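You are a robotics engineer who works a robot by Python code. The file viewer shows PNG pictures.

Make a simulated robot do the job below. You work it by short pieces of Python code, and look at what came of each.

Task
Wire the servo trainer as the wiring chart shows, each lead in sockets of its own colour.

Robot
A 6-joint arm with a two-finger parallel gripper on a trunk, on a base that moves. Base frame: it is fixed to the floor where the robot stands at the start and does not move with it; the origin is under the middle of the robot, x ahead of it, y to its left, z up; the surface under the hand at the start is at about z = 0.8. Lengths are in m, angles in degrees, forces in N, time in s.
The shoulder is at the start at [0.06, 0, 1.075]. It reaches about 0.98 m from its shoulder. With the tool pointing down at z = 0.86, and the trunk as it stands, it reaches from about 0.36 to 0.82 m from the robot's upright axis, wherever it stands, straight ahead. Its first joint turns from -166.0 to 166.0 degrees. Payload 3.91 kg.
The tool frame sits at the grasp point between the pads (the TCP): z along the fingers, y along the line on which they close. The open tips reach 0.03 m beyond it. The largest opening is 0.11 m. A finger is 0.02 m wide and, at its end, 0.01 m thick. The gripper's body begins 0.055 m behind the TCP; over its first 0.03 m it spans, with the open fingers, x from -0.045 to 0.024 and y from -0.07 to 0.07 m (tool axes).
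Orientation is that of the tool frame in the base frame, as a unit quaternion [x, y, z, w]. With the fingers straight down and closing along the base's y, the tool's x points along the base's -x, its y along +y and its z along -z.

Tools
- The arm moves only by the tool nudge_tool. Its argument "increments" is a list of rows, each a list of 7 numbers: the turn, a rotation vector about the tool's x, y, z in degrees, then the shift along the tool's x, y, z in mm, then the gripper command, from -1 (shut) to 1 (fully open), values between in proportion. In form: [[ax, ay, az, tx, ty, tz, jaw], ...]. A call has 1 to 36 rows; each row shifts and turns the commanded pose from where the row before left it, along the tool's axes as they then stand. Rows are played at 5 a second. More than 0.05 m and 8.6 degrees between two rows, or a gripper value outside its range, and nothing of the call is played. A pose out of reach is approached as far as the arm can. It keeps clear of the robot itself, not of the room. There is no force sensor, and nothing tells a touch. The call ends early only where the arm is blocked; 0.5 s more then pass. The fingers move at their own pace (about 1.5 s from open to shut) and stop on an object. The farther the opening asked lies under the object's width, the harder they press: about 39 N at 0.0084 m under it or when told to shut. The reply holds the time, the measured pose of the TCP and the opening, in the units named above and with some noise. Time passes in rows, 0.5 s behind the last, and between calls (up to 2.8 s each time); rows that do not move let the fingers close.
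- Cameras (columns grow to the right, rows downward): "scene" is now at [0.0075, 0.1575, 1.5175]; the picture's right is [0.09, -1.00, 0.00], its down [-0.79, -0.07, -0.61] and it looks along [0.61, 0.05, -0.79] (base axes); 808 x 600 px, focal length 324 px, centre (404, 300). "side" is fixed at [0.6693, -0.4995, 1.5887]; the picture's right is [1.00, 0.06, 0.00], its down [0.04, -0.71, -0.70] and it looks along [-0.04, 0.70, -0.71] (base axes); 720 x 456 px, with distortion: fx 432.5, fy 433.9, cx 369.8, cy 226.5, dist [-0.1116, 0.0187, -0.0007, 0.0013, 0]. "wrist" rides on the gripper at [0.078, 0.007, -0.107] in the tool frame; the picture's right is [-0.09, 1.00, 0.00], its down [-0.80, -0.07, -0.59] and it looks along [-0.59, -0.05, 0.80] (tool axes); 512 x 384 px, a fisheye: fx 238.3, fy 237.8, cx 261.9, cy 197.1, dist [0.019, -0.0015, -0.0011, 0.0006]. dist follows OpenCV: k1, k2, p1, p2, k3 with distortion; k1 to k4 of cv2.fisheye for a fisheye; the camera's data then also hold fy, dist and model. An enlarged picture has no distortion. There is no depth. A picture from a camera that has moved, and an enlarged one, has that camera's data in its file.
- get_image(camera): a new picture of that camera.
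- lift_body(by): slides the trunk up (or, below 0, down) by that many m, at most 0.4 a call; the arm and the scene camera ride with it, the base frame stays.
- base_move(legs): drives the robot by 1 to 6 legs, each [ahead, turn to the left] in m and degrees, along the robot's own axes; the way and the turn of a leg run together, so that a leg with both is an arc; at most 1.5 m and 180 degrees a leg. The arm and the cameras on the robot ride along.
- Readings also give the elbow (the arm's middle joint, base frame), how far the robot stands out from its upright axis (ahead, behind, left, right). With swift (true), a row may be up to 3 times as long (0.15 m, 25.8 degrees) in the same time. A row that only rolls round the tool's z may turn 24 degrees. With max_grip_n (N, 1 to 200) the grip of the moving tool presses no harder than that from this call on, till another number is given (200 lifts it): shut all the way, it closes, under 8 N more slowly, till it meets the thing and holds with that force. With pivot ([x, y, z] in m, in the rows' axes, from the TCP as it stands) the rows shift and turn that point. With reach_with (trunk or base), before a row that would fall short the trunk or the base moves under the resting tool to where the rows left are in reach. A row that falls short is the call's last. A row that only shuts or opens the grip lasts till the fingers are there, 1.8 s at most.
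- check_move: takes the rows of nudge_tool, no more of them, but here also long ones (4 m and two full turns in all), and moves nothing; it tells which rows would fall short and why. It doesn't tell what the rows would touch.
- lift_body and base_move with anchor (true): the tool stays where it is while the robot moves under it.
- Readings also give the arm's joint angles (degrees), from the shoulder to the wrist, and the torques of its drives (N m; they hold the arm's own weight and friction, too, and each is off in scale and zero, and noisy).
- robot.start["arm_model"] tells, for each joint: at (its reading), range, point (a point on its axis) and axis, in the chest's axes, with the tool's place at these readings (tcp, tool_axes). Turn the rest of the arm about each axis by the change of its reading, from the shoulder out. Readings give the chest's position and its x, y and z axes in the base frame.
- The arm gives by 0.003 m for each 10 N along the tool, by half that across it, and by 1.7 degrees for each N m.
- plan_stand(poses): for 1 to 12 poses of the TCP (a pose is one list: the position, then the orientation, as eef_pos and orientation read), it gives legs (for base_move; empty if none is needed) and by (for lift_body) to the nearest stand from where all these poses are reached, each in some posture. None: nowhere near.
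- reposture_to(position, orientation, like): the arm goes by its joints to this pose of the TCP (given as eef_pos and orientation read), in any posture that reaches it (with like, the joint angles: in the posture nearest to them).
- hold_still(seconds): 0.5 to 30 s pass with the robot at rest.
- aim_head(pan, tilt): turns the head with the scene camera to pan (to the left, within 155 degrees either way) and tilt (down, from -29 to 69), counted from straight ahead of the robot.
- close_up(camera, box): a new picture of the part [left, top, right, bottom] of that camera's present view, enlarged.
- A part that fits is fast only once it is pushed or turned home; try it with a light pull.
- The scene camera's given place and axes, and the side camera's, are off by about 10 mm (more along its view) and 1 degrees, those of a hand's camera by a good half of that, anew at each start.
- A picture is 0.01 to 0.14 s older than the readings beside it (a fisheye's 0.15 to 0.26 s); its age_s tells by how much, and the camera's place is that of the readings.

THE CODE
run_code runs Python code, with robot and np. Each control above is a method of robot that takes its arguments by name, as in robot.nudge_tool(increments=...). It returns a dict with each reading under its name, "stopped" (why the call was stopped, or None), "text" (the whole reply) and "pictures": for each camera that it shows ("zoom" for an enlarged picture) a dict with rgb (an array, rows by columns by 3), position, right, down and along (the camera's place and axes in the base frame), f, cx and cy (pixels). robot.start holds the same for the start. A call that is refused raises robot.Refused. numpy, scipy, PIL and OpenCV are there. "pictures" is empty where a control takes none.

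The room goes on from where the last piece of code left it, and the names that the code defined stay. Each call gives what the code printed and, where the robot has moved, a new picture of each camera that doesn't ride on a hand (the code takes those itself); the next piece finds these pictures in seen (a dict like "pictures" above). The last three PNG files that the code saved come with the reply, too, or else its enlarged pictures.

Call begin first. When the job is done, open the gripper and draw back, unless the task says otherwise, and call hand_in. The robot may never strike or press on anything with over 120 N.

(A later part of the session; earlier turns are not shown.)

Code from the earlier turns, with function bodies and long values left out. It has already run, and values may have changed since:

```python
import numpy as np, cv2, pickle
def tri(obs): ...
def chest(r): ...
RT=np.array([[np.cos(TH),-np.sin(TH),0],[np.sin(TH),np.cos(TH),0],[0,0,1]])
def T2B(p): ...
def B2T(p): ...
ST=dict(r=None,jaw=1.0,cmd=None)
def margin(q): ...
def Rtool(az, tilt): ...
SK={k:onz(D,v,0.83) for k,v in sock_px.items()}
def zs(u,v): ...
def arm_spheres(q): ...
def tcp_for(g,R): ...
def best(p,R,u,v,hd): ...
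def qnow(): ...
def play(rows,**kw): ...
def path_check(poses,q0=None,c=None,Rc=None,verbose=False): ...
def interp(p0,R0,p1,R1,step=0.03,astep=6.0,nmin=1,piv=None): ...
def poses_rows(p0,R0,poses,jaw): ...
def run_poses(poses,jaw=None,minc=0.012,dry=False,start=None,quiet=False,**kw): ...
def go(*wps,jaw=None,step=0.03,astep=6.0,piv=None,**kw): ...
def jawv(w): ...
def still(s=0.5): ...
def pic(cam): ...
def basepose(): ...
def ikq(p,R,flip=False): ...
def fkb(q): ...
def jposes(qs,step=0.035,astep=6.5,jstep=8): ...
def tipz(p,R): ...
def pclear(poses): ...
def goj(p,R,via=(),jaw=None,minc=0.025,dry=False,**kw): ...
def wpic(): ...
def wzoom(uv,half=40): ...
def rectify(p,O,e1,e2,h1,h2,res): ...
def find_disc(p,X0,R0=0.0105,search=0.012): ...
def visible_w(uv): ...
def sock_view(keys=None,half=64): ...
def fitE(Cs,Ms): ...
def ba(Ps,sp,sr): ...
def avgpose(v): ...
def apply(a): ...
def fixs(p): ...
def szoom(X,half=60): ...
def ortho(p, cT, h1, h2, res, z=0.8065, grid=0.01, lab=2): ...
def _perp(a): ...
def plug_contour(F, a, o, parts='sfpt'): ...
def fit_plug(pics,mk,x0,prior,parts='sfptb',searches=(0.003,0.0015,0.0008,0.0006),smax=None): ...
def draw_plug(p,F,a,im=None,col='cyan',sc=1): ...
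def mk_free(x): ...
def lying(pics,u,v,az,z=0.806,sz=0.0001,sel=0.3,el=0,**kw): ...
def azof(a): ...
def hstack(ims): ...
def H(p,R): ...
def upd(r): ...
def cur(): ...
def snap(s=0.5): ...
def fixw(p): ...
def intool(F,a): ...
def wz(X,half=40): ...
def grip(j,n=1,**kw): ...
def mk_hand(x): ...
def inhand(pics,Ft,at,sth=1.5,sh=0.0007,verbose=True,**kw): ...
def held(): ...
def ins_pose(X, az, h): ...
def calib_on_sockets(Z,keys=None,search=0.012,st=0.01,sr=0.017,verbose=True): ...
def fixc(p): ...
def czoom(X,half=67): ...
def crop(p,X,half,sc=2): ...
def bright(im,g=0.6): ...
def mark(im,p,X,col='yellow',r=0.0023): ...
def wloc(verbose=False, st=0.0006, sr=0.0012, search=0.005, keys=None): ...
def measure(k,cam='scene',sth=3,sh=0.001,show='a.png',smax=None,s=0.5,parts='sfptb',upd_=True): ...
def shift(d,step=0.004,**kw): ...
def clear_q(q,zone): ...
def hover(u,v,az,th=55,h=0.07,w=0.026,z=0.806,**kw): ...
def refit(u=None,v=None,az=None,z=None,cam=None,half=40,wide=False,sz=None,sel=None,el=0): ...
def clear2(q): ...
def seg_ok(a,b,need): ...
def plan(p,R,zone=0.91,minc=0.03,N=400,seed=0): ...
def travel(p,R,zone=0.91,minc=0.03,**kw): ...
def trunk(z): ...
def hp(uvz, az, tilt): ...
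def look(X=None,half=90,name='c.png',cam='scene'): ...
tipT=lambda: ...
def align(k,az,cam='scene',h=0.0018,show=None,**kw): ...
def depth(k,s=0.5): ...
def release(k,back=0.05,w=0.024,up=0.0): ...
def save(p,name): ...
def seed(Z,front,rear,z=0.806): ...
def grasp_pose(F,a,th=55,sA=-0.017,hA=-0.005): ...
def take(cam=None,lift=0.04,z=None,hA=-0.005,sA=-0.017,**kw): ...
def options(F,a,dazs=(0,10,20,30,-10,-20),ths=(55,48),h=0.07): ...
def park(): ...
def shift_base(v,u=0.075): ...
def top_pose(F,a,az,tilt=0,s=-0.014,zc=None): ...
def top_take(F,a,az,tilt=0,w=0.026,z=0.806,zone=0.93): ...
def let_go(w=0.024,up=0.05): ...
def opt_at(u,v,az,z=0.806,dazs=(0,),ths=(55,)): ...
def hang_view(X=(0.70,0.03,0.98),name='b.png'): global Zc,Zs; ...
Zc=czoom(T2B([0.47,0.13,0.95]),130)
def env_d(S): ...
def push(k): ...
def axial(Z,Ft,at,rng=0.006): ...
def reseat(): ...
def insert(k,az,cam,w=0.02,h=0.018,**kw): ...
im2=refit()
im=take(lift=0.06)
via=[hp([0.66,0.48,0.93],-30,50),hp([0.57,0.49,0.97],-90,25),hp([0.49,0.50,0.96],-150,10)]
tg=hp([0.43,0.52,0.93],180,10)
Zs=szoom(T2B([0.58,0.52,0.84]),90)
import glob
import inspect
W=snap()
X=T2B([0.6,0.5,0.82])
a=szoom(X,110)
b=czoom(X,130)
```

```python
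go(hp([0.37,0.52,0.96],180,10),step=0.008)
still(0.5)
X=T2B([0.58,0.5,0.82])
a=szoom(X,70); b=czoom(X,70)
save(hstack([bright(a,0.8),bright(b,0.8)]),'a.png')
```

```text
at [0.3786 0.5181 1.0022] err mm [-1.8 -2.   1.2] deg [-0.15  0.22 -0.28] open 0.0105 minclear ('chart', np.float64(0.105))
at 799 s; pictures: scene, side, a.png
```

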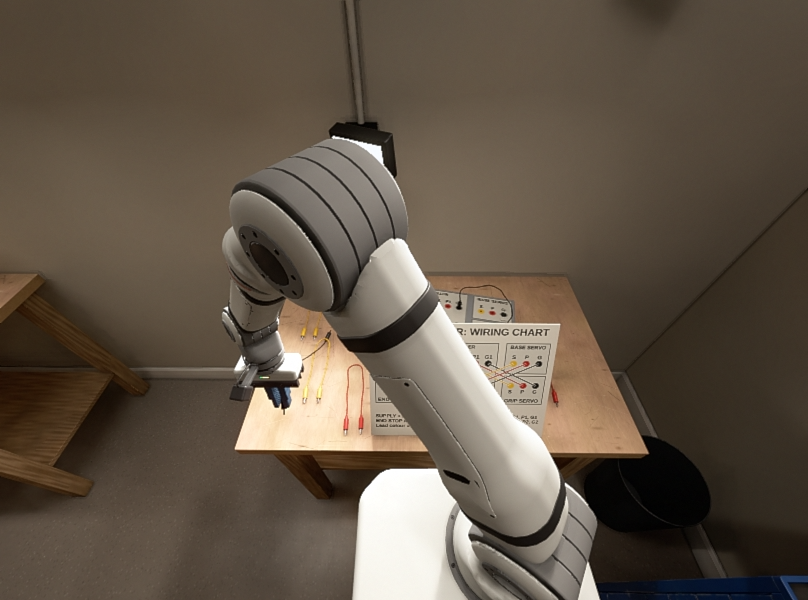

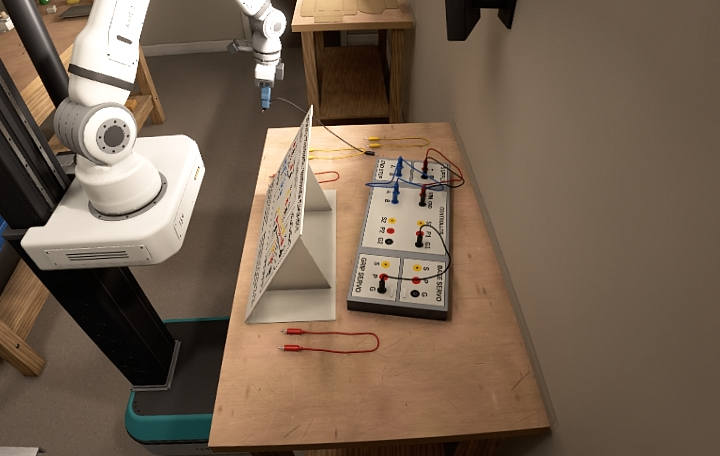

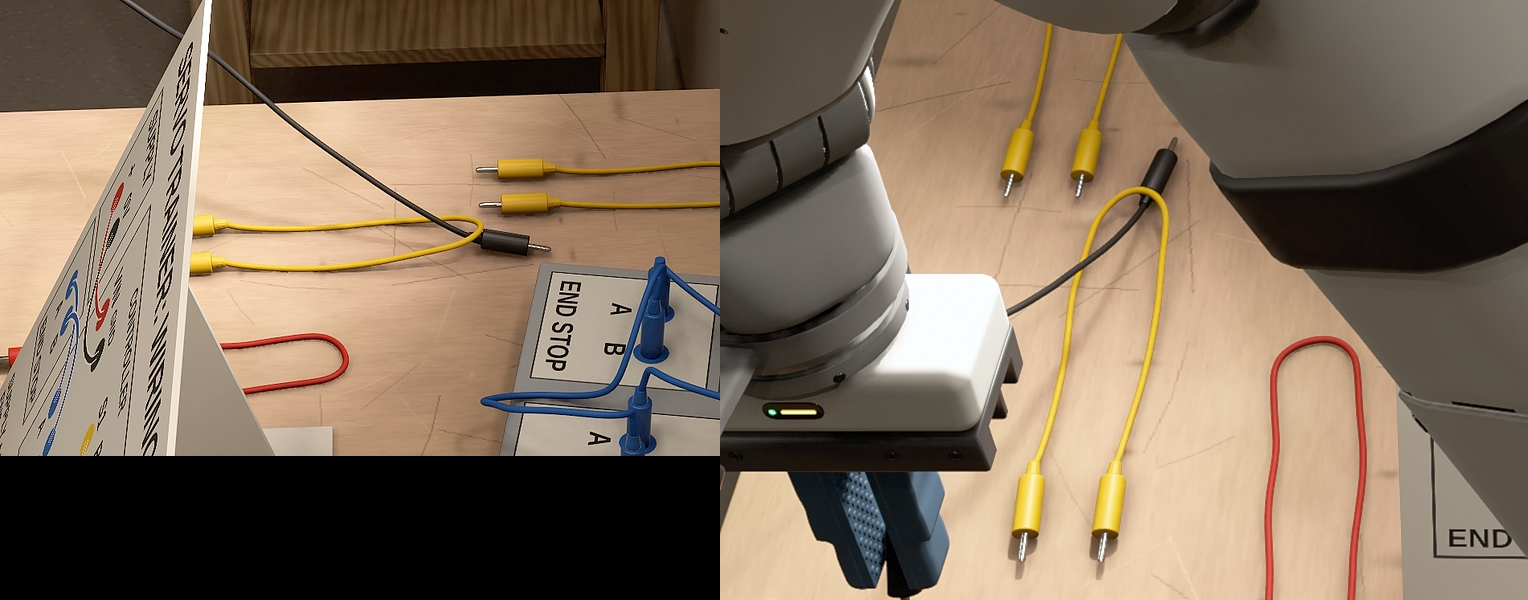

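```python
go(hp([0.36,0.52,1.02],180,10),step=0.008)
still(0.5)
X=T2B([0.58,0.5,0.84])
a=szoom(X,70); b=czoom(X,70)
save(hstack([bright(a,0.8),bright(b,0.8)]),'a.png')
```

```text
at [0.3718 0.521  1.0592] err mm [ 1.3  1.  -1.8] deg [ 0.21 -0.33 -0.02] open 0.0105 minclear ('chart', np.float64(0.13))
at 804 s; pictures: scene, side, a.png
```

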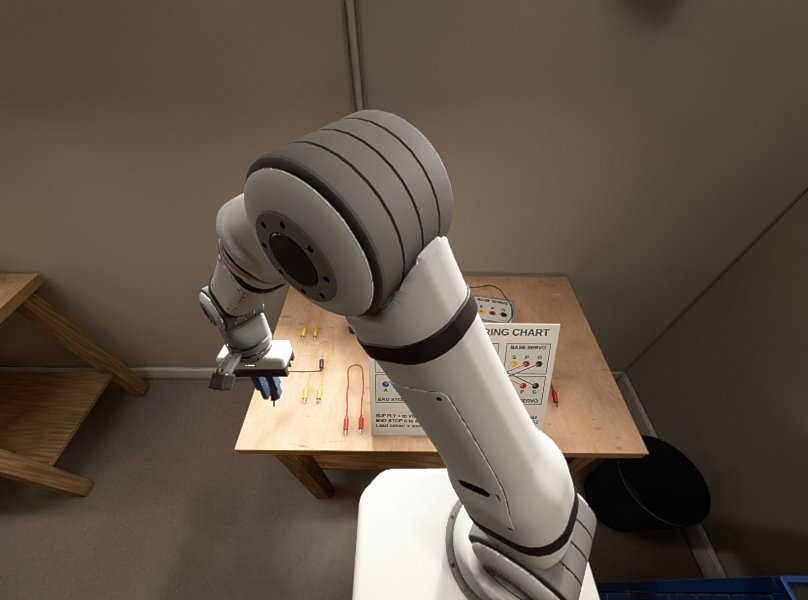

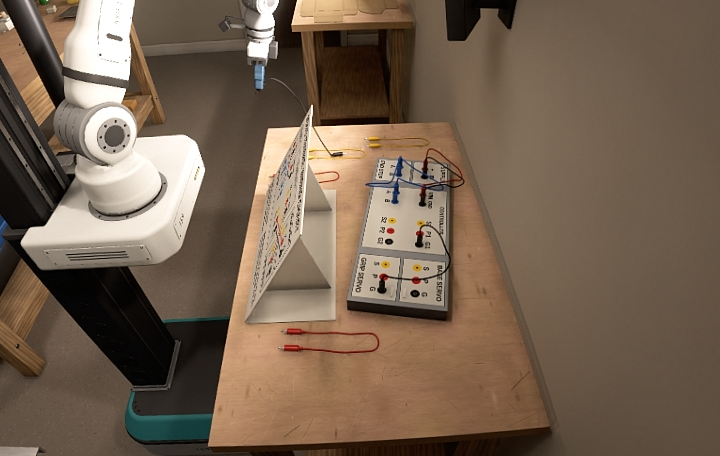

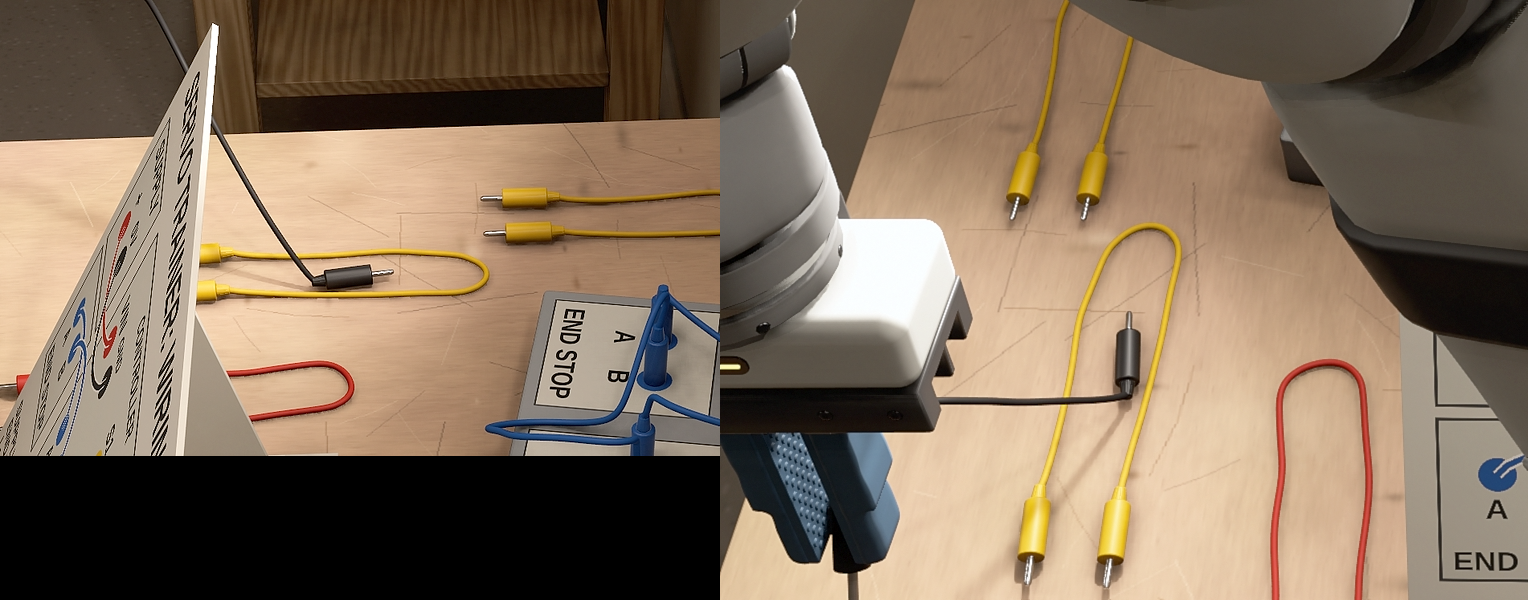

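```python
go(hp([0.44,0.51,1.10],180,10),hp([0.50,0.51,1.18],180,8),hp([0.58,0.50,1.28],180,5),step=0.012)
still(1.0)
for wp in [hp([0.61,0.35,1.28],180,5),hp([0.61,0.1,1.28],175,5),hp([0.61,-0.1,1.28],170,5),hp([0.61,-0.22,1.28],165,5)]:
    q=ikq(*wp); print(q, None if q is None else margin(q))
hang_view((0.65,0.5,1.0))
```

```text
at [0.5877 0.4999 1.3221] err mm [ 0.9 -0.2  0.4] deg [ 0.02  0.28 -0.02] open 0.0105 minclear ('chart', np.float64(0.145))
[-24.22    21.0728   0.      75.6935   2.1038  87.7601  24.7189] 27.239852283824348
[ 2.998  13.3589  0.     86.6138  0.2395 85.0108  2.6353] 29.989219967992383
[ 24.6811  20.4151   0.      76.6702  -1.2005  87.7589 -13.9188] 27.241056868592963
[ 35.299   30.4988   0.      61.0077  -1.6695  93.1965 -19.6592] 21.80350505714297
held [0.5803 0.5    1.2804]
at 815 s; pictures: scene, side, b.png
```

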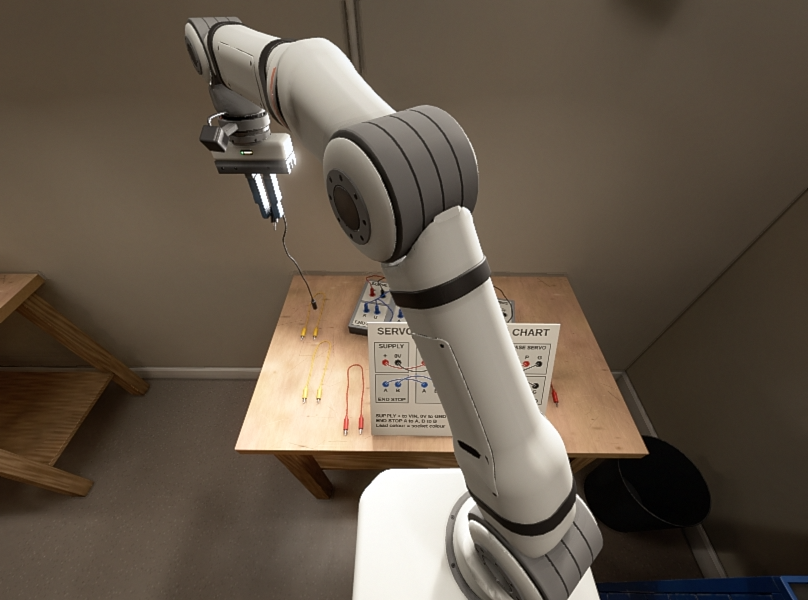

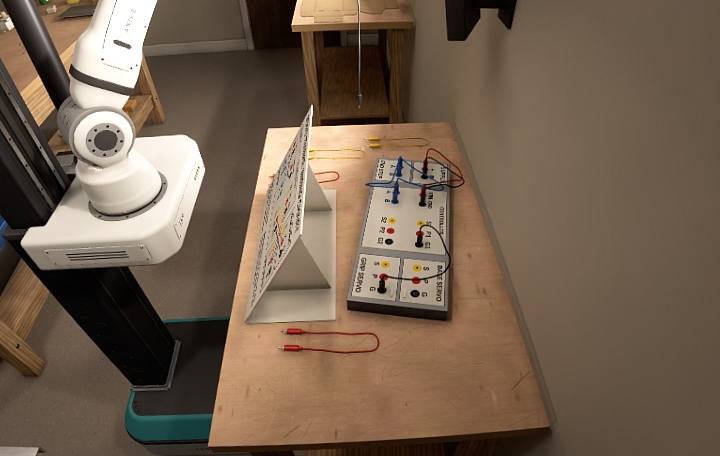

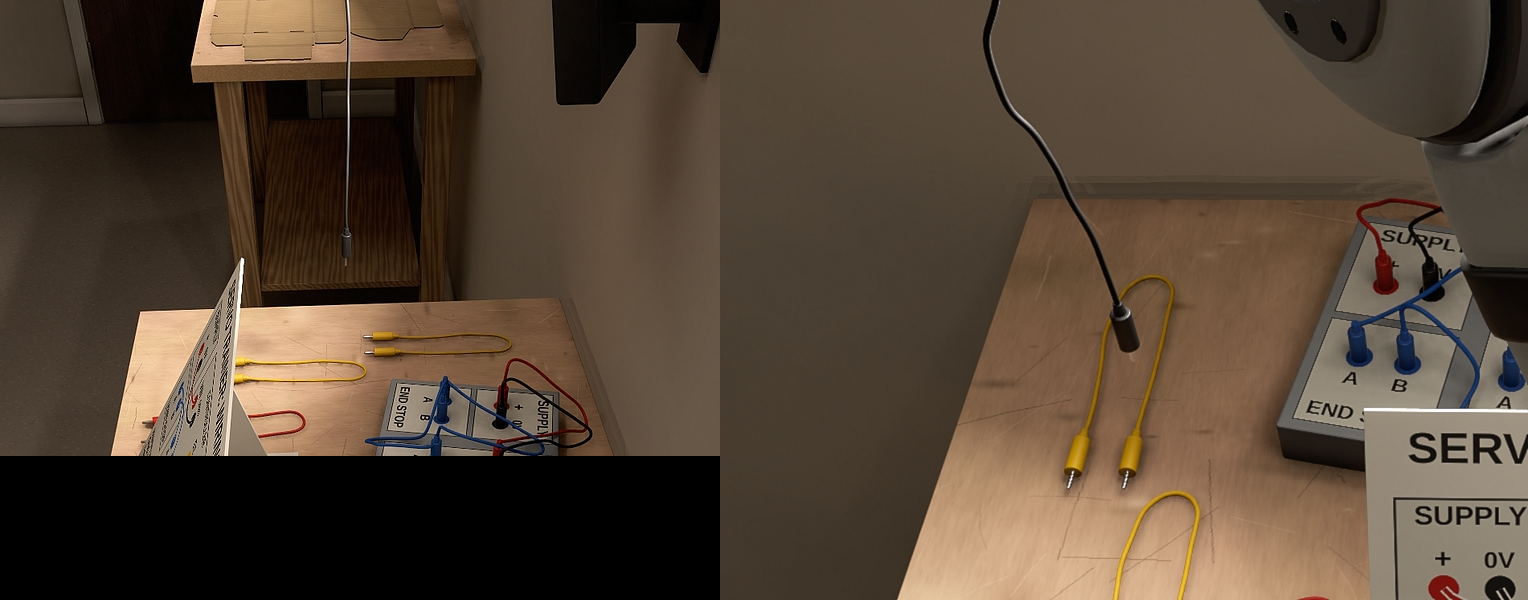

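```python
go(hp([0.59,0.35,1.28],180,5),hp([0.60,0.1,1.28],175,5),hp([0.61,-0.1,1.28],170,5),hp([0.61,-0.22,1.27],165,5),hp([0.61,-0.22,1.21],165,5),step=0.018)
still(1.5)
hang_view((0.69,-0.2,0.93))
a=szoom(T2B([0.72,0.03,0.87]),70); b=czoom(T2B([0.72,0.03,0.87]),67)
save(hstack([bright(a,0.8),bright(b,0.8)]),'a.png')
```

```text
at [ 0.6174 -0.224   1.2496] err mm [ 0.8 -2.3 -2.1] deg [0.01 0.17 0.13] open 0.0105 minclear ('lamp', np.float64(0.159))
held [ 0.6097 -0.2224  1.2094]
at 829 s; pictures: scene, side, b.png, a.png
```

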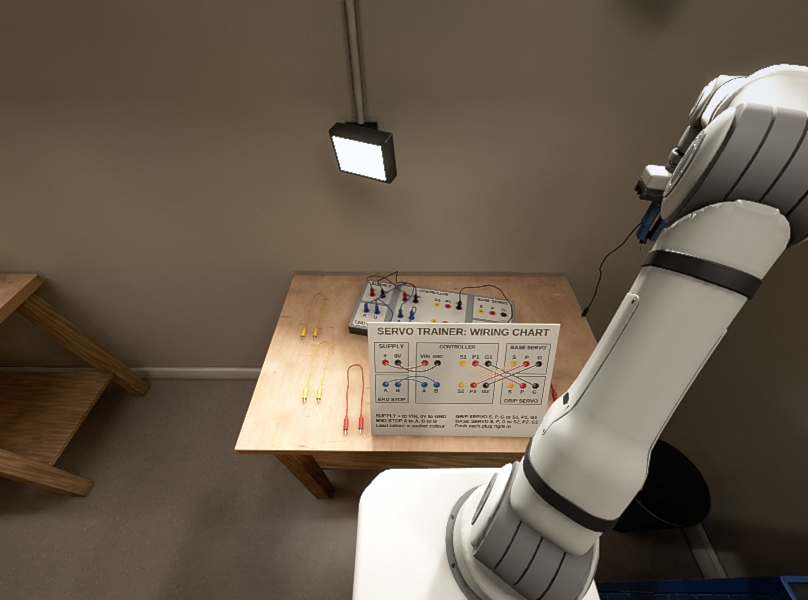

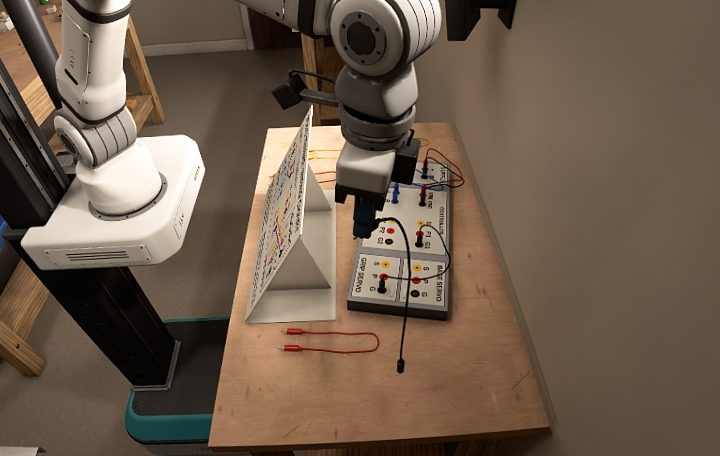

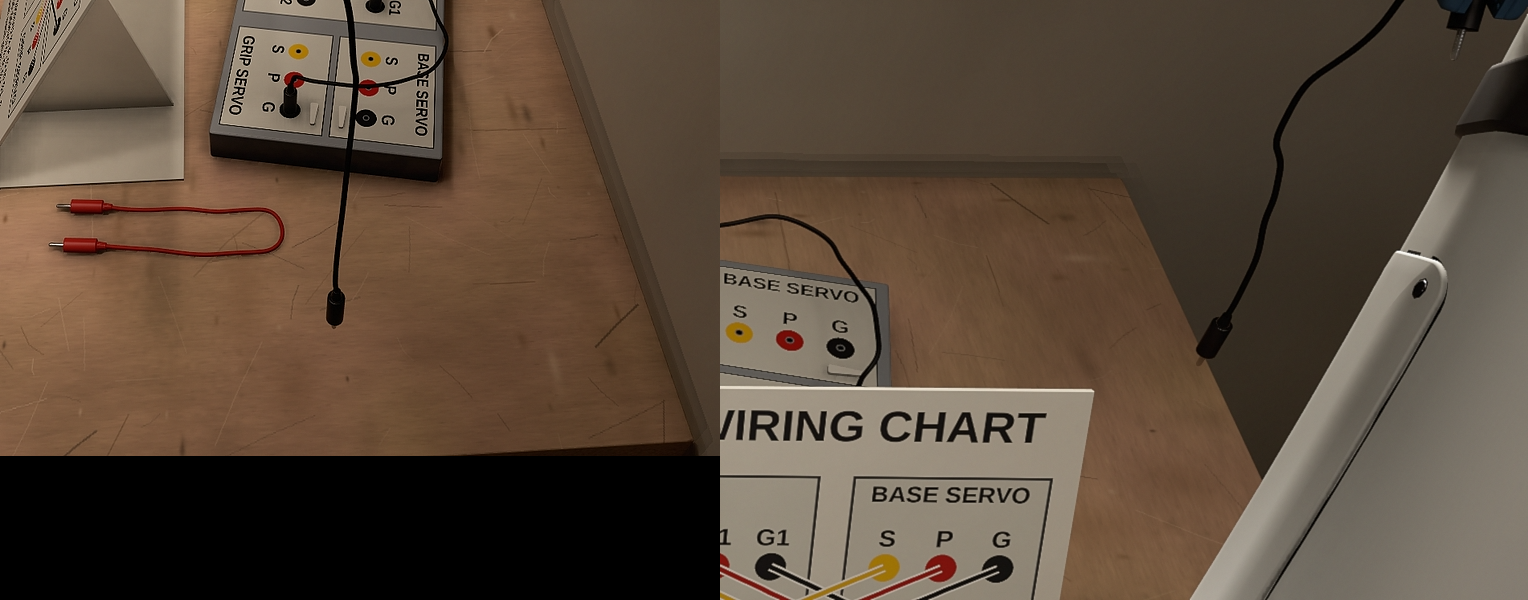

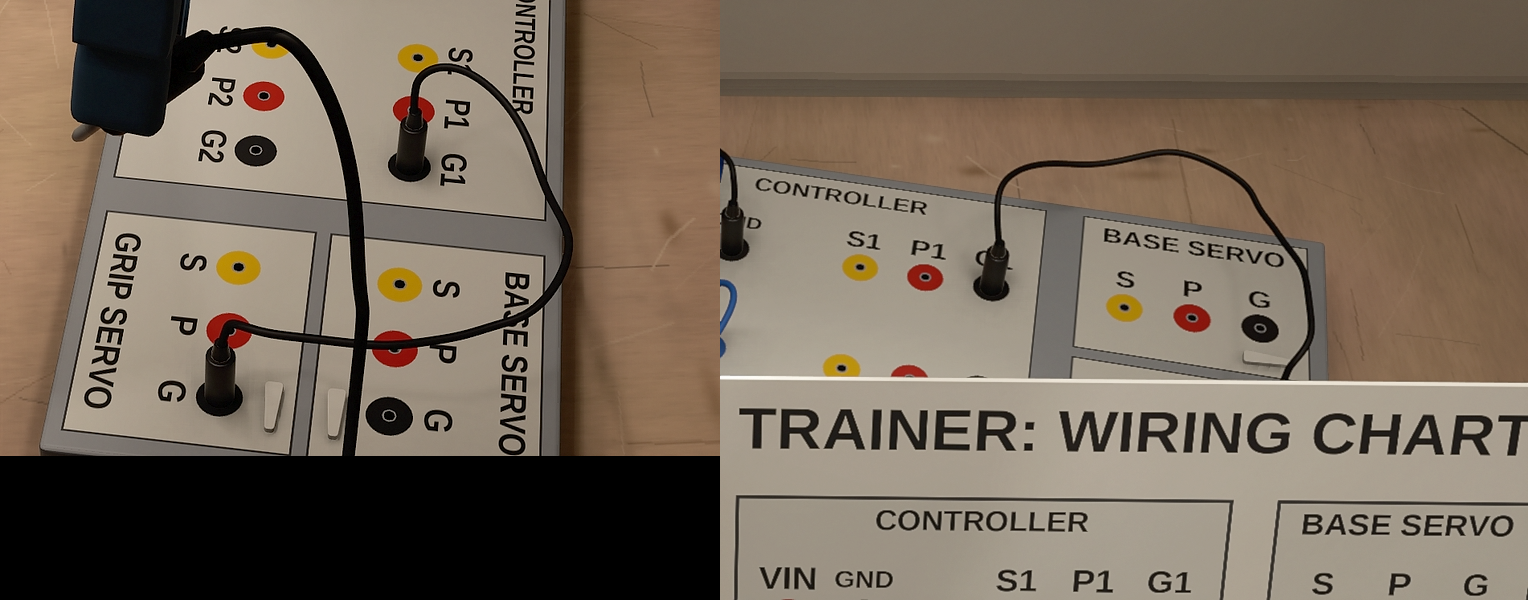

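```python
X=tri([(Zc,(1200-720,365)),(Zs,(334,329))]); print(X, B2T(X[0] if isinstance(X,tuple) else X))
def dens(pl,n=12):
    pl=np.array(pl,float); return np.vstack([np.linspace(p,q,n,endpoint=False) for p,q in zip(pl[:-1],pl[1:])]+[pl[-1:]])
def rays(p,uv):
    uv=np.atleast_2d(uv); d=((uv[:,0]-p['cx'])/p['f'])[:,None]*p['right']+((uv[:,1]-p['cy'])/p['f'])[:,None]*p['down']+p['along']; return d/np.linalg.norm(d,axis=1)[:,None]
def curve3(pa,la,pb,lb):
    ra=rays(pa,dens(la)); oa=pa['position']; ob=pb['position']
    for uv in lb:
        rb=rays(pb,uv)[0]; n=np.cross(ra,rb); n/=np.linalg.norm(n,axis=1)[:,None]; d=n@(ob-oa)
        ix=np.where(d[:-1]*d[1:]<=0)[0]; out=[]
        for i in ix:
            t=np.linalg.lstsq(np.c_[ra[i],-rb],ob-oa,rcond=None)[0]; out.append(B2T(oa+ra[i]*t[0]).round(3))
        print(uv,out)
la=[(222,345),(225,328),(235,324),(280,335),(330,343),(390,346),(450,338),(510,322),(545,298),(565,262),(568,240),(555,205),(540,175),(525,130),(505,98),(475,75),(445,66),(425,72),(416,90),(415,108)]
lb=[(566,379),(575,362),(590,340),(591,310),(585,275),(568,245),(545,215),(525,185),(500,168),(470,155),(445,152),(410,158),(375,163),(340,163),(310,166),(290,177),(279,200),(278,240)]
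a2,_=calib_on_sockets(a); b2,_=calib_on_sockets(b)
curve3(a2,la,b2,lb)
print(ST['Ft'],ST['at'])
for az in (80,95,110,-85,-100,-115,-130,180,150):
    q=ikq(*ins_pose(SK['BG'],az,0.0)); ST['zone']=0.84
    print(az,q,None if q is None else (round(margin(q),1),clear2(q).round(3)))
```

```text
(array([ 0.6987, -0.1762,  0.8849]), [0.0027, 0.0027]) [ 0.6715 -0.2613  0.8849]
cal on ['S1', 'P1', 'G1', 'BS', 'BP', 'BG', 'P2', 'G2', 'GS', 'GP', 'GG'] shift mm [ 0.1 -0.4  0. ] dt [-0.1 -0.3 -0.7] rms 0.29
cal on ['S1', 'P1', 'G1', 'BS', 'BP', 'BG', 'S2'] shift mm [-0.  -0.1  0. ] dt [-2.1  2.5 -2.7] rms 0.36
(566, 379) [array([ 0.658, -0.036,  0.884])]
(575, 362) [array([ 0.66 , -0.038,  0.894])]
(590, 340) [array([ 0.668, -0.045,  0.9  ])]
(591, 310) [array([ 0.688, -0.051,  0.899])]
(585, 275) [array([ 0.711, -0.054,  0.897])]
(568, 245) [array([ 0.735, -0.051,  0.894])]
(545, 215) [array([ 0.758, -0.045,  0.891])]
(525, 185) [array([ 0.777, -0.038,  0.892])]
(500, 168) [array([ 0.789, -0.027,  0.893])]
(470, 155) [array([ 0.798, -0.012,  0.894])]
(445, 152) [array([ 0.801, -0.   ,  0.894]), array([0.738, 0.024, 0.959])]
(410, 158) [array([0.801, 0.018, 0.89 ]), array([0.743, 0.038, 0.95 ])]
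(375, 163) [array([0.798, 0.036, 0.888]), array([0.749, 0.052, 0.939])]
(340, 163) [array([0.796, 0.055, 0.89 ]), array([0.761, 0.066, 0.926])]
(310, 166) [array([0.791, 0.072, 0.893]), array([0.777, 0.076, 0.908])]
(290, 177) [array([0.796, 0.08 , 0.879]), array([0.776, 0.086, 0.902])]
(279, 200) [array([0.809, 0.081, 0.848]), array([0.761, 0.093, 0.899])]
(278, 240) [array([0.828, 0.072, 0.794]), array([0.753, 0.091, 0.877])]
[ 0.0031 -0.0001  0.0422] [ 0.5495 -0.0068  0.8355]
80 [  3.7934  60.124    0.      83.7925 -45.1605  50.3378 130.9062] (np.float64(41.1), array([ 0.139,  0.137,  0.191, -0.002,  0.038, -0.002]))
95 [  3.8464  56.8877   0.      91.9731 -56.291   40.7934 128.8552] (np.float64(43.1), array([ 0.12 ,  0.156,  0.204, -0.002,  0.038, -0.002]))
110 [  4.8486  54.167    0.      99.2069 -71.1491  31.9007 129.8617] (np.float64(42.1), array([ 0.096,  0.168,  0.226, -0.002,  0.038, -0.002]))
-85 [  26.9306   66.7864    0.       67.8778   30.4572   67.4876 -138.6606] (np.float64(33.3), array([ 0.116,  0.144,  0.378, -0.002,  0.038, -0.002]))
-100 [  28.1969   62.932     0.       76.9623   38.1182   57.9434 -133.3092] (np.float64(38.7), array([ 0.114,  0.159,  0.391, -0.002,  0.038, -0.002]))
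-115 [  28.7837   59.3728    0.       85.6603   47.3398   48.2426 -129.5887] (np.float64(42.4), array([ 0.097,  0.172,  0.397, -0.002,  0.038, -0.002]))
-130 [  28.5329   56.2409    0.       93.6601   59.145    38.7958 -128.0951] (np.float64(43.9), array([ 0.075,  0.189,  0.398, -0.002,  0.038, -0.002]))
180 [  20.5466   50.0971    0.      111.0411  139.0045   16.8005 -156.9569] (np.float64(15.0), array([ 0.019,  0.219,  0.353, -0.002,  0.038, -0.002]))
150 [  12.4066   50.0193    0.      111.2844 -143.3224   16.4803  159.9755] (np.float64(12.0), array([ 0.028,  0.209,  0.295, -0.002,  0.038, -0.002]))
at 829 s; pictures: none, as the robot has not moved
```

```python
Xt=B2T(X[0]); h0=B2T(held()[0])+(np.array([0.745,-0.29,0.80])-Xt); print(h0)
S=arm_spheres(ikq(*ins_pose(SK['BG'],98,-0.014))); c,Rc=chest(ST['r']); S[:,:3]=B2T(S[:,:3]@Rc.T+c); print(S[S[:,2]-S[:,3]<0.95].round(3))
L=RT@[0,1,0]
go(hp(h0+[0,0,0.03],165,5),step=0.012); still(1.5)
go(hp(h0,165,5),hp(h0+[0.0,0.10,-0.025],155,0),hp([0.69,-0.06,1.02],125,-10),hp([0.71,0.01,0.95],98,-30),ins_pose(SK['BG']+L*0.025,98,0.07),step=0.012)
W=snap()
a=szoom(T2B([0.72,-0.12,0.87]),110)
save(hstack([bright(a,0.7),bright(W,0.7)]),'a.png')
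```

```text
[ 0.6832 -0.2511  1.1244]
[[ 0.71   0.11   0.928  0.021]
 [ 0.711  0.088  0.942  0.012]
 [ 0.713  0.039  0.977  0.04 ]
 [ 0.65  -0.026  0.936  0.   ]
 [ 0.667 -0.024  0.936  0.   ]
 [ 0.685 -0.021  0.936  0.   ]
 [ 0.703 -0.019  0.936  0.   ]
 [ 0.721 -0.016  0.936  0.   ]
 [ 0.739 -0.014  0.936  0.   ]
 [ 0.756 -0.011  0.936  0.   ]
 [ 0.774 -0.009  0.936  0.   ]
 [ 0.792 -0.006  0.936  0.   ]
 [ 0.645  0.006  0.941  0.   ]
 [ 0.647 -0.006  0.923  0.   ]
 [ 0.663  0.008  0.941  0.   ]
 [ 0.665 -0.004  0.923  0.   ]
 [ 0.681  0.011  0.941  0.   ]
 [ 0.682 -0.001  0.923  0.   ]
 [ 0.698  0.013  0.942  0.   ]
 [ 0.7    0.001  0.923  0.   ]
 [ 0.716  0.016  0.942  0.   ]
 [ 0.718  0.004  0.923  0.   ]
 [ 0.734  0.018  0.942  0.   ]
 [ 0.736  0.006  0.923  0.   ]
 [ 0.752  0.021  0.942  0.   ]
 [ 0.754  0.009  0.923  0.   ]
 [ 0.77   0.023  0.942  0.   ]
 [ 0.772  0.011  0.923  0.   ]
 [ 0.788  0.026  0.942  0.   ]
 [ 0.789  0.014  0.923  0.   ]
 [ 0.64   0.038  0.947  0.   ]
 [ 0.642  0.026  0.928  0.   ]
 [ 0.644  0.013  0.909  0.   ]
 [ 0.658  0.04   0.947  0.   ]
 [ 0.66   0.028  0.928  0.   ]
 [ 0.662  0.016  0.909  0.   ]
 [ 0.676  0.043  0.947  0.   ]
 [ 0.678  0.031  0.928  0.   ]
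 [ 0.68   0.018  0.909  0.   ]
 [ 0.694  0.045  0.947  0.   ]
 [ 0.696  0.033  0.928  0.   ]
 [ 0.698  0.021  0.91   0.   ]
 [ 0.712  0.048  0.947  0.   ]
 [ 0.714  0.036  0.928  0.   ]
 [ 0.715  0.023  0.91   0.   ]
 [ 0.73   0.05   0.947  0.   ]
 [ 0.731  0.038  0.928  0.   ]
 [ 0.733  0.026  0.91   0.   ]
 [ 0.747  0.053  0.947  0.   ]
 [ 0.749  0.041  0.929  0.   ]
 [ 0.751  0.028  0.91   0.   ]
 [ 0.765  0.055  0.947  0.   ]
 [ 0.767  0.043  0.929  0.   ]
 [ 0.769  0.031  0.91   0.   ]
 [ 0.783  0.058  0.947  0.   ]
 [ 0.785  0.046  0.929  0.   ]
 [ 0.787  0.033  0.91   0.   ]
 [ 0.683 -0.038  0.95   0.   ]
 [ 0.703 -0.035  0.95   0.   ]
 [ 0.681 -0.02   0.938  0.   ]
 [ 0.701 -0.017  0.938  0.   ]
 [ 0.721 -0.015  0.938  0.   ]
 [ 0.74  -0.012  0.939  0.   ]
 [ 0.76  -0.009  0.939  0.   ]]
at [ 0.6889 -0.2515  1.1965] err mm [-0.9  1.3  0.3] deg [-0.36 -0.15  0.23] open 0.0105 minclear ('wall', np.float64(0.187))
at [ 0.7221 -0.0032  0.9606] err mm [-0.3 -1.9 -0.3] deg [ 0.23 -0.15 -0.31] open 0.0105 minclear ('chart', np.float64(0.094))
at 845 s; pictures: scene, side, a.png
```

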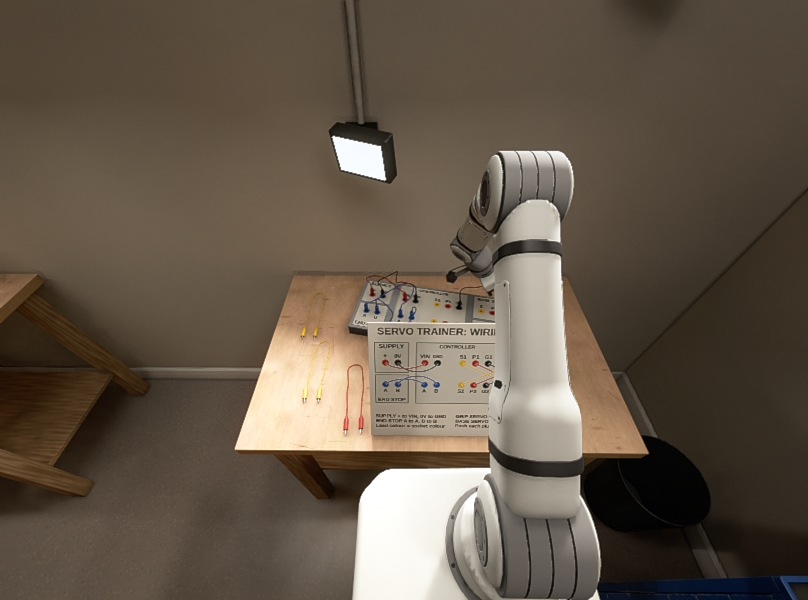

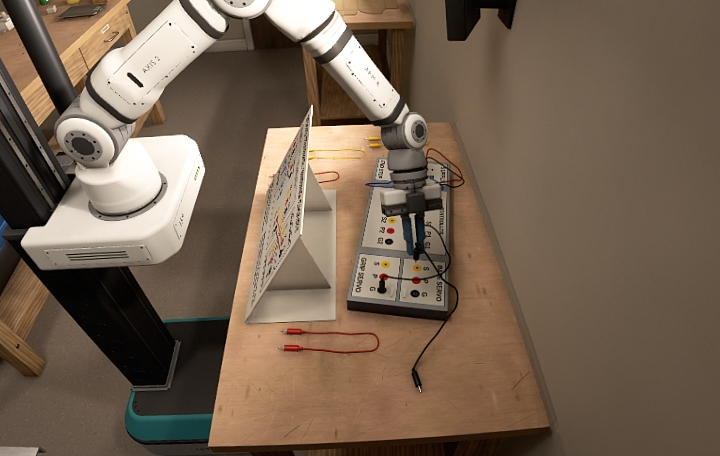

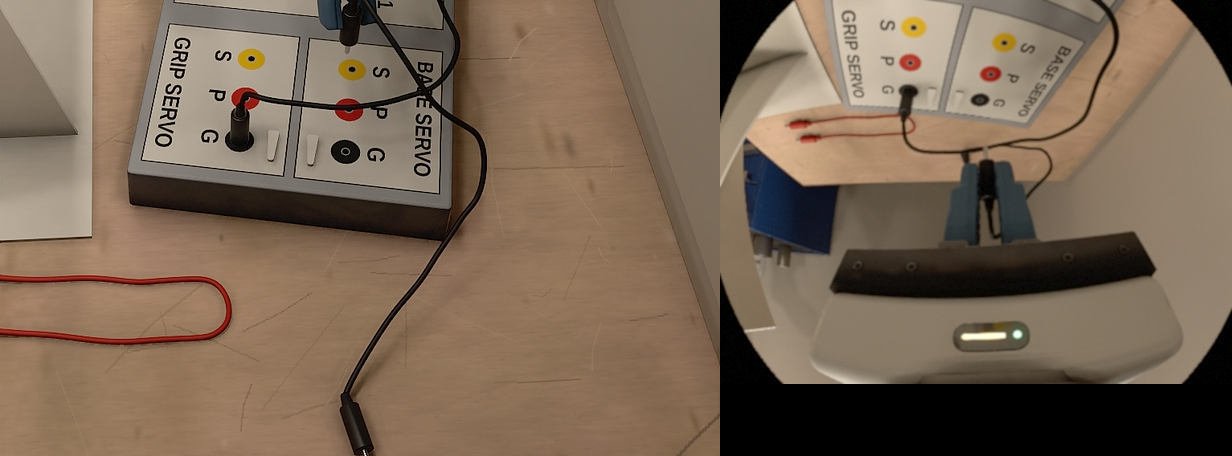

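```python
go(ins_pose(SK['BG']+L*0.025,98,0.018),ins_pose(SK['BG']+L*0.008,98,0.014),step=0.008)
W=snap()
a=szoom(T2B([0.72,-0.06,0.87]),70)
save(hstack([bright(a,0.7),bright(W,0.7)]),'a.png')
```

```text
at [ 0.723  -0.017   0.9036] err mm [ 0.6  1.3 -1.3] deg [-0.18 -0.05  0.08] open 0.0105 minclear ('panel', np.float64(0.095))
at 853 s; pictures: scene, side, a.png
```

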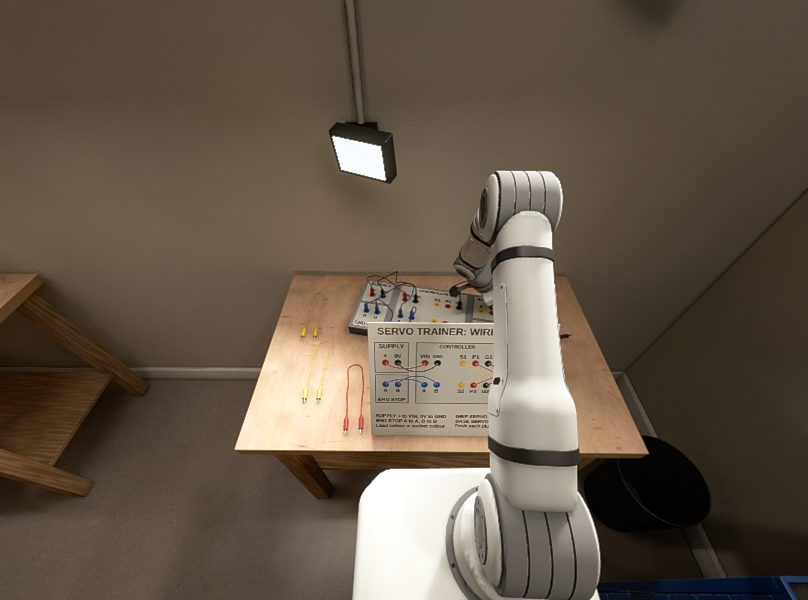

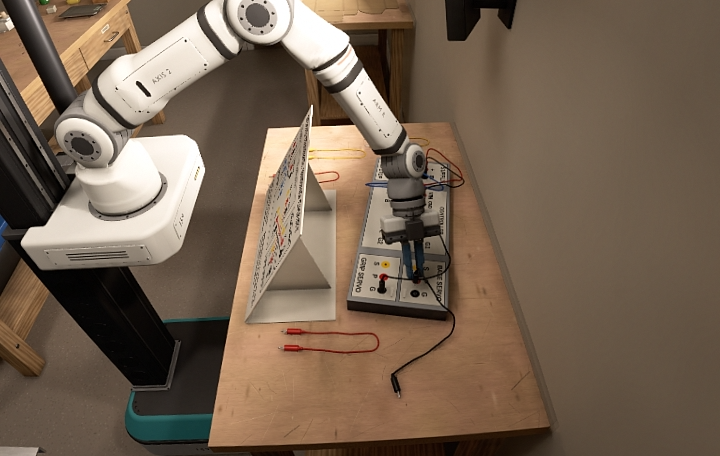

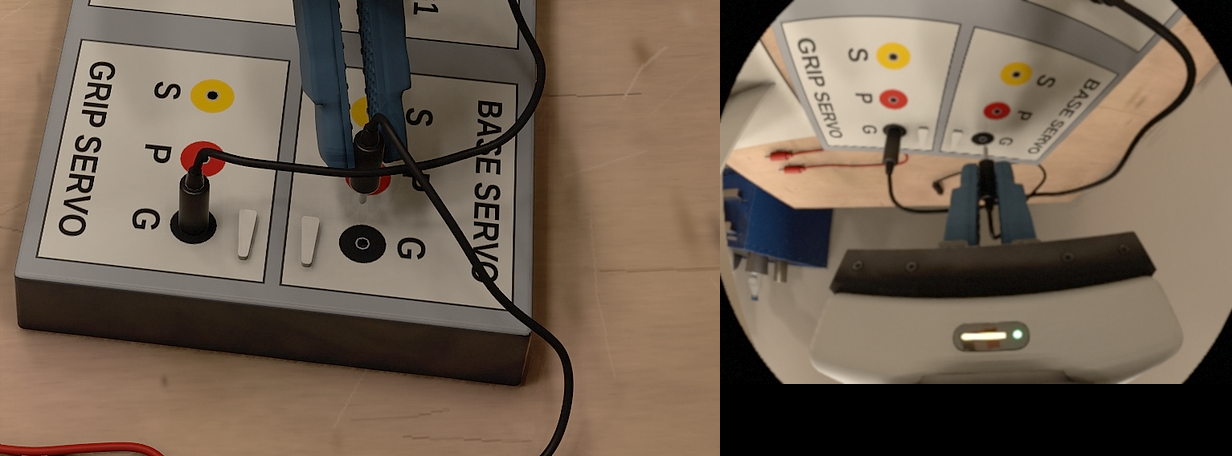

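```python
insert('BG',98,'side',h=0.012)
print(ST['r']['opening'])
```

```text
axial mm -0.0
inhand F [ 3.69  0.11 41.14] tip [11.3   0.12 52.89] th 57.0 psi 0.1 q 0.75
  tip-socket mm [-0.32  0.79 12.7 ] lean deg [ 0.5 -0.2] n 6 4
inhand F [ 3.69 -0.12 41.14] tip [11.3   0.14 52.88] th 57.1 psi 1.1 q 0.72
  tip-socket mm [-0.36 -0.81  4.35] lean deg [ 1.  -0.1] n 5 0
inhand F [ 3.72 -0.18 41.12] tip [11.34  0.05 52.86] th 57.0 psi 0.9 q 0.75
  tip-socket mm [-0.26  0.24  2.06] lean deg [ 0.9 -0. ] n 5 0
  tip mm [ 0.07 -0.68 -6.09] n 4 rear slip -0.1 tq -31.36 open 0.0105
  tip mm [  0.1   -0.68 -14.15] n 3 rear slip -0.1 tq -24.4 open 0.0105
  tip mm [  0.1   -0.66 -14.35] n 3 rear slip -0.2 tq -20.55 open 0.0105
  tip mm [  0.05  -0.36 -14.35] n 4 rear slip -0.3 tq -34.23 open 0.0105
depths mm [ 6.  14.  14.1 14.1] rise under pull 0.3
0.0205
at 878 s; pictures: scene, side, a.png, b.png
```

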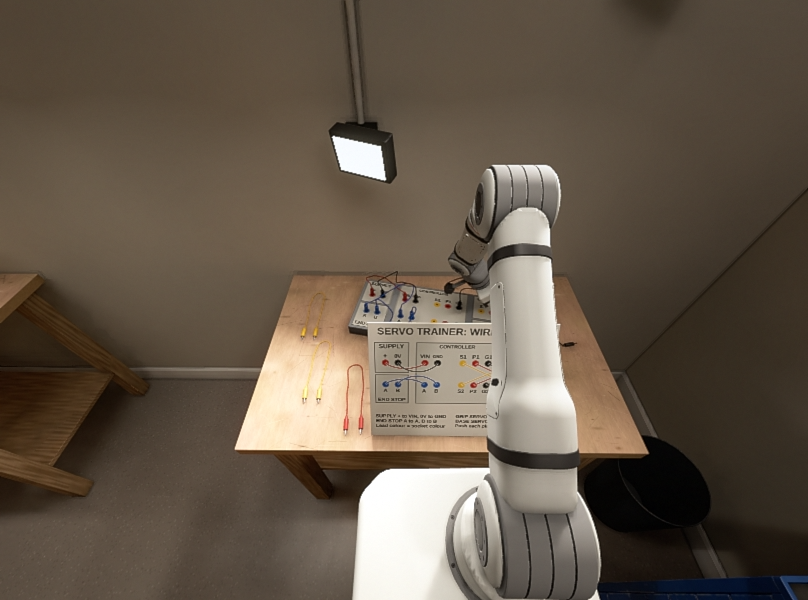

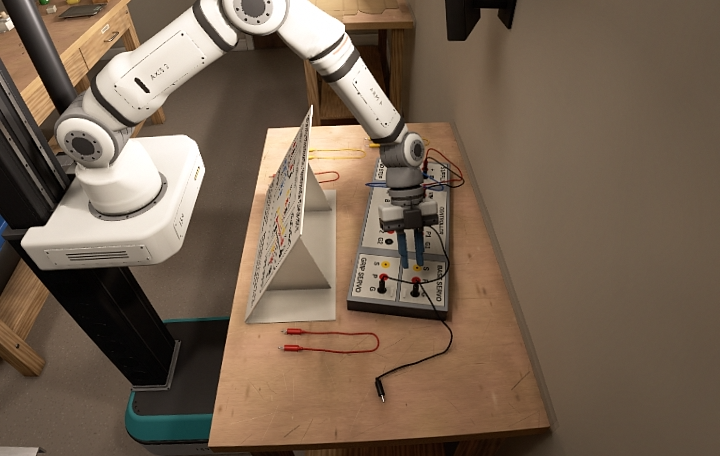

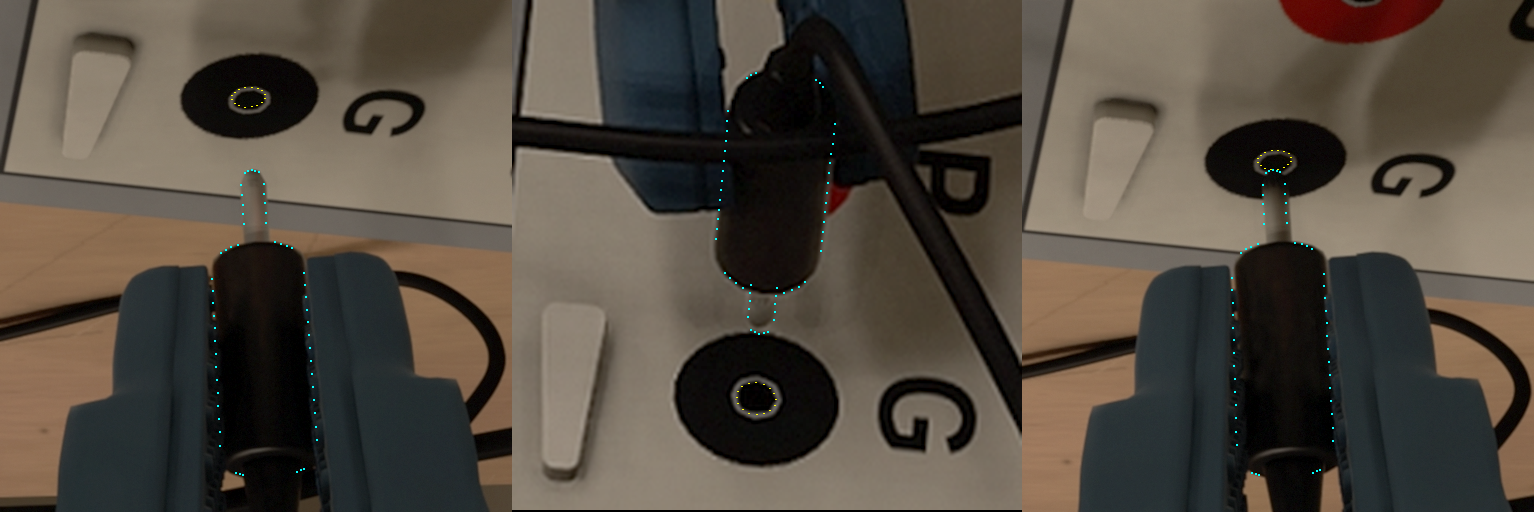

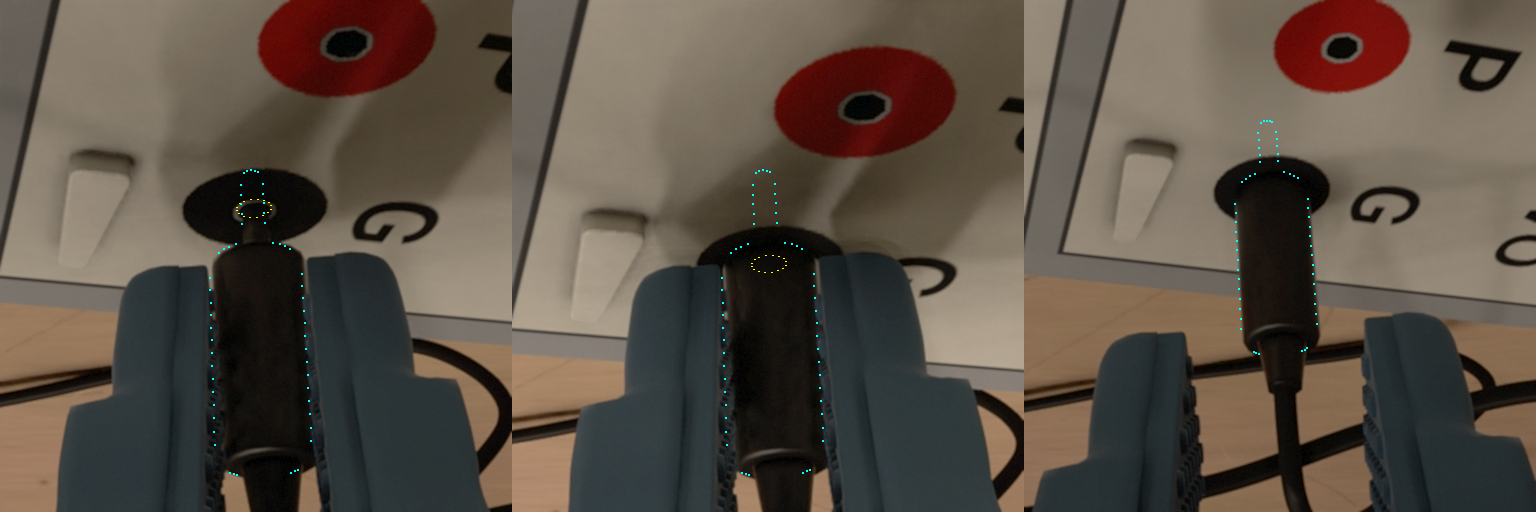

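```python
shift([0,0,0.05],step=0.015)
Z=szoom(T2B([0.65,-0.29,0.806]),60); save(bright(Z,0.7),'a.png')
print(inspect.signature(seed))
```

```text
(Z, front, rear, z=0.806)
at 879 s; pictures: scene, side, a.png
```

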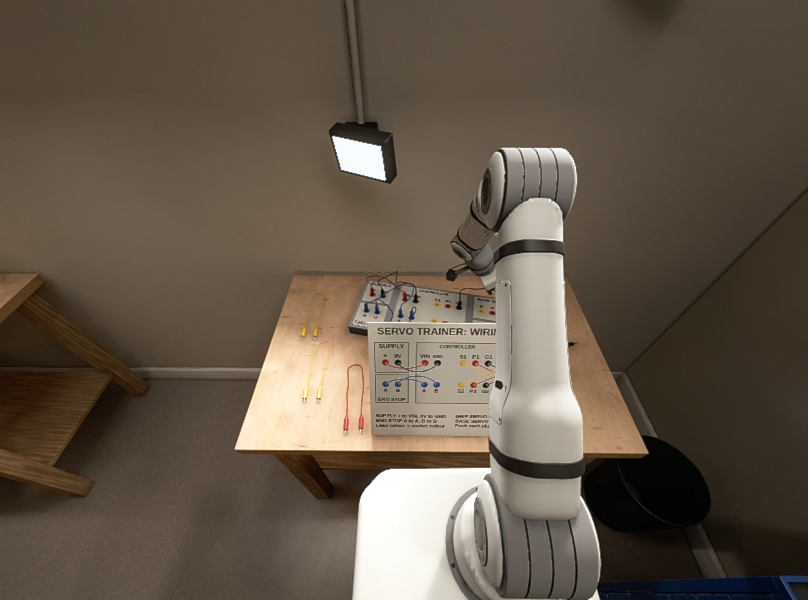

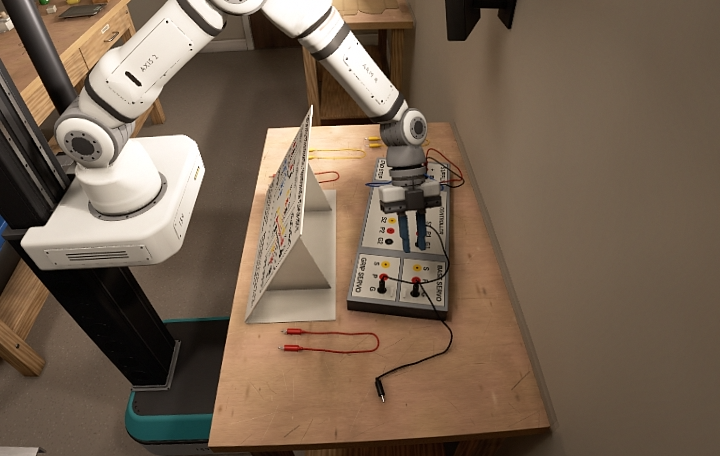

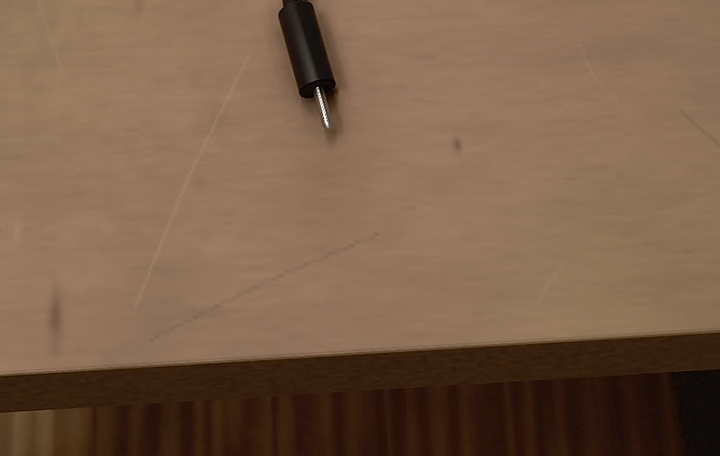

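```python
s=seed(Z,(318,88),(295,10)); print(s)
Z=szoom(T2B([s[0],s[1]+0.01,0.806]),60)
F,a=lying([Z],*s[:3]); save(bright(draw_plug(Z,F,a),0.7),'a.png')
options(F,a,dazs=(0,10,-10,-20),ths=(55,52))
```

```text
(np.float64(0.6402128511894052), np.float64(-0.24708398129090822), np.float64(-78.42667682904244))
plug [ 0.6401 -0.2471  0.806 ] az -78.5 el 0.1 q 0.75
55 0 [  20.   66.    0.  102. -113.   50.  -13.] mm 40 {'chart': 8, 'wall': 252, 'lamp': 337, 'panel': 27, 'table': 22}
55 10 [  22.   65.    0.  107. -129.   50.   -8.] mm 35 {'chart': -13, 'wall': 264, 'lamp': 357, 'panel': 31, 'table': 22}
55 -10 [ 19.  68.   0.  96. -98.  51. -20.] mm 46 {'chart': 31, 'wall': 242, 'lamp': 322, 'panel': 27, 'table': 22}
55 -20 [ 18.  69.   0.  90. -84.  55. -26.] mm 49 {'chart': 48, 'wall': 223, 'lamp': 312, 'panel': 28, 'table': 22}
52 0 [  21.   65.    0.  102. -112.   46.  -15.] mm 40 {'chart': 10, 'wall': 251, 'lamp': 343, 'panel': 32, 'table': 27}
52 10 [  23.   64.    0.  107. -128.   46.   -9.] mm 35 {'chart': -10, 'wall': 263, 'lamp': 362, 'panel': 35, 'table': 27}
52 -10 [ 19.  66.   0.  97. -96.  48. -22.] mm 45 {'chart': 31, 'wall': 242, 'lamp': 328, 'panel': 32, 'table': 27}
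52 -20 [ 19.  68.   0.  90. -82.  52. -27.] mm 50 {'chart': 50, 'wall': 225, 'lamp': 318, 'panel': 35, 'table': 27}
at 879 s; pictures: a.png
```

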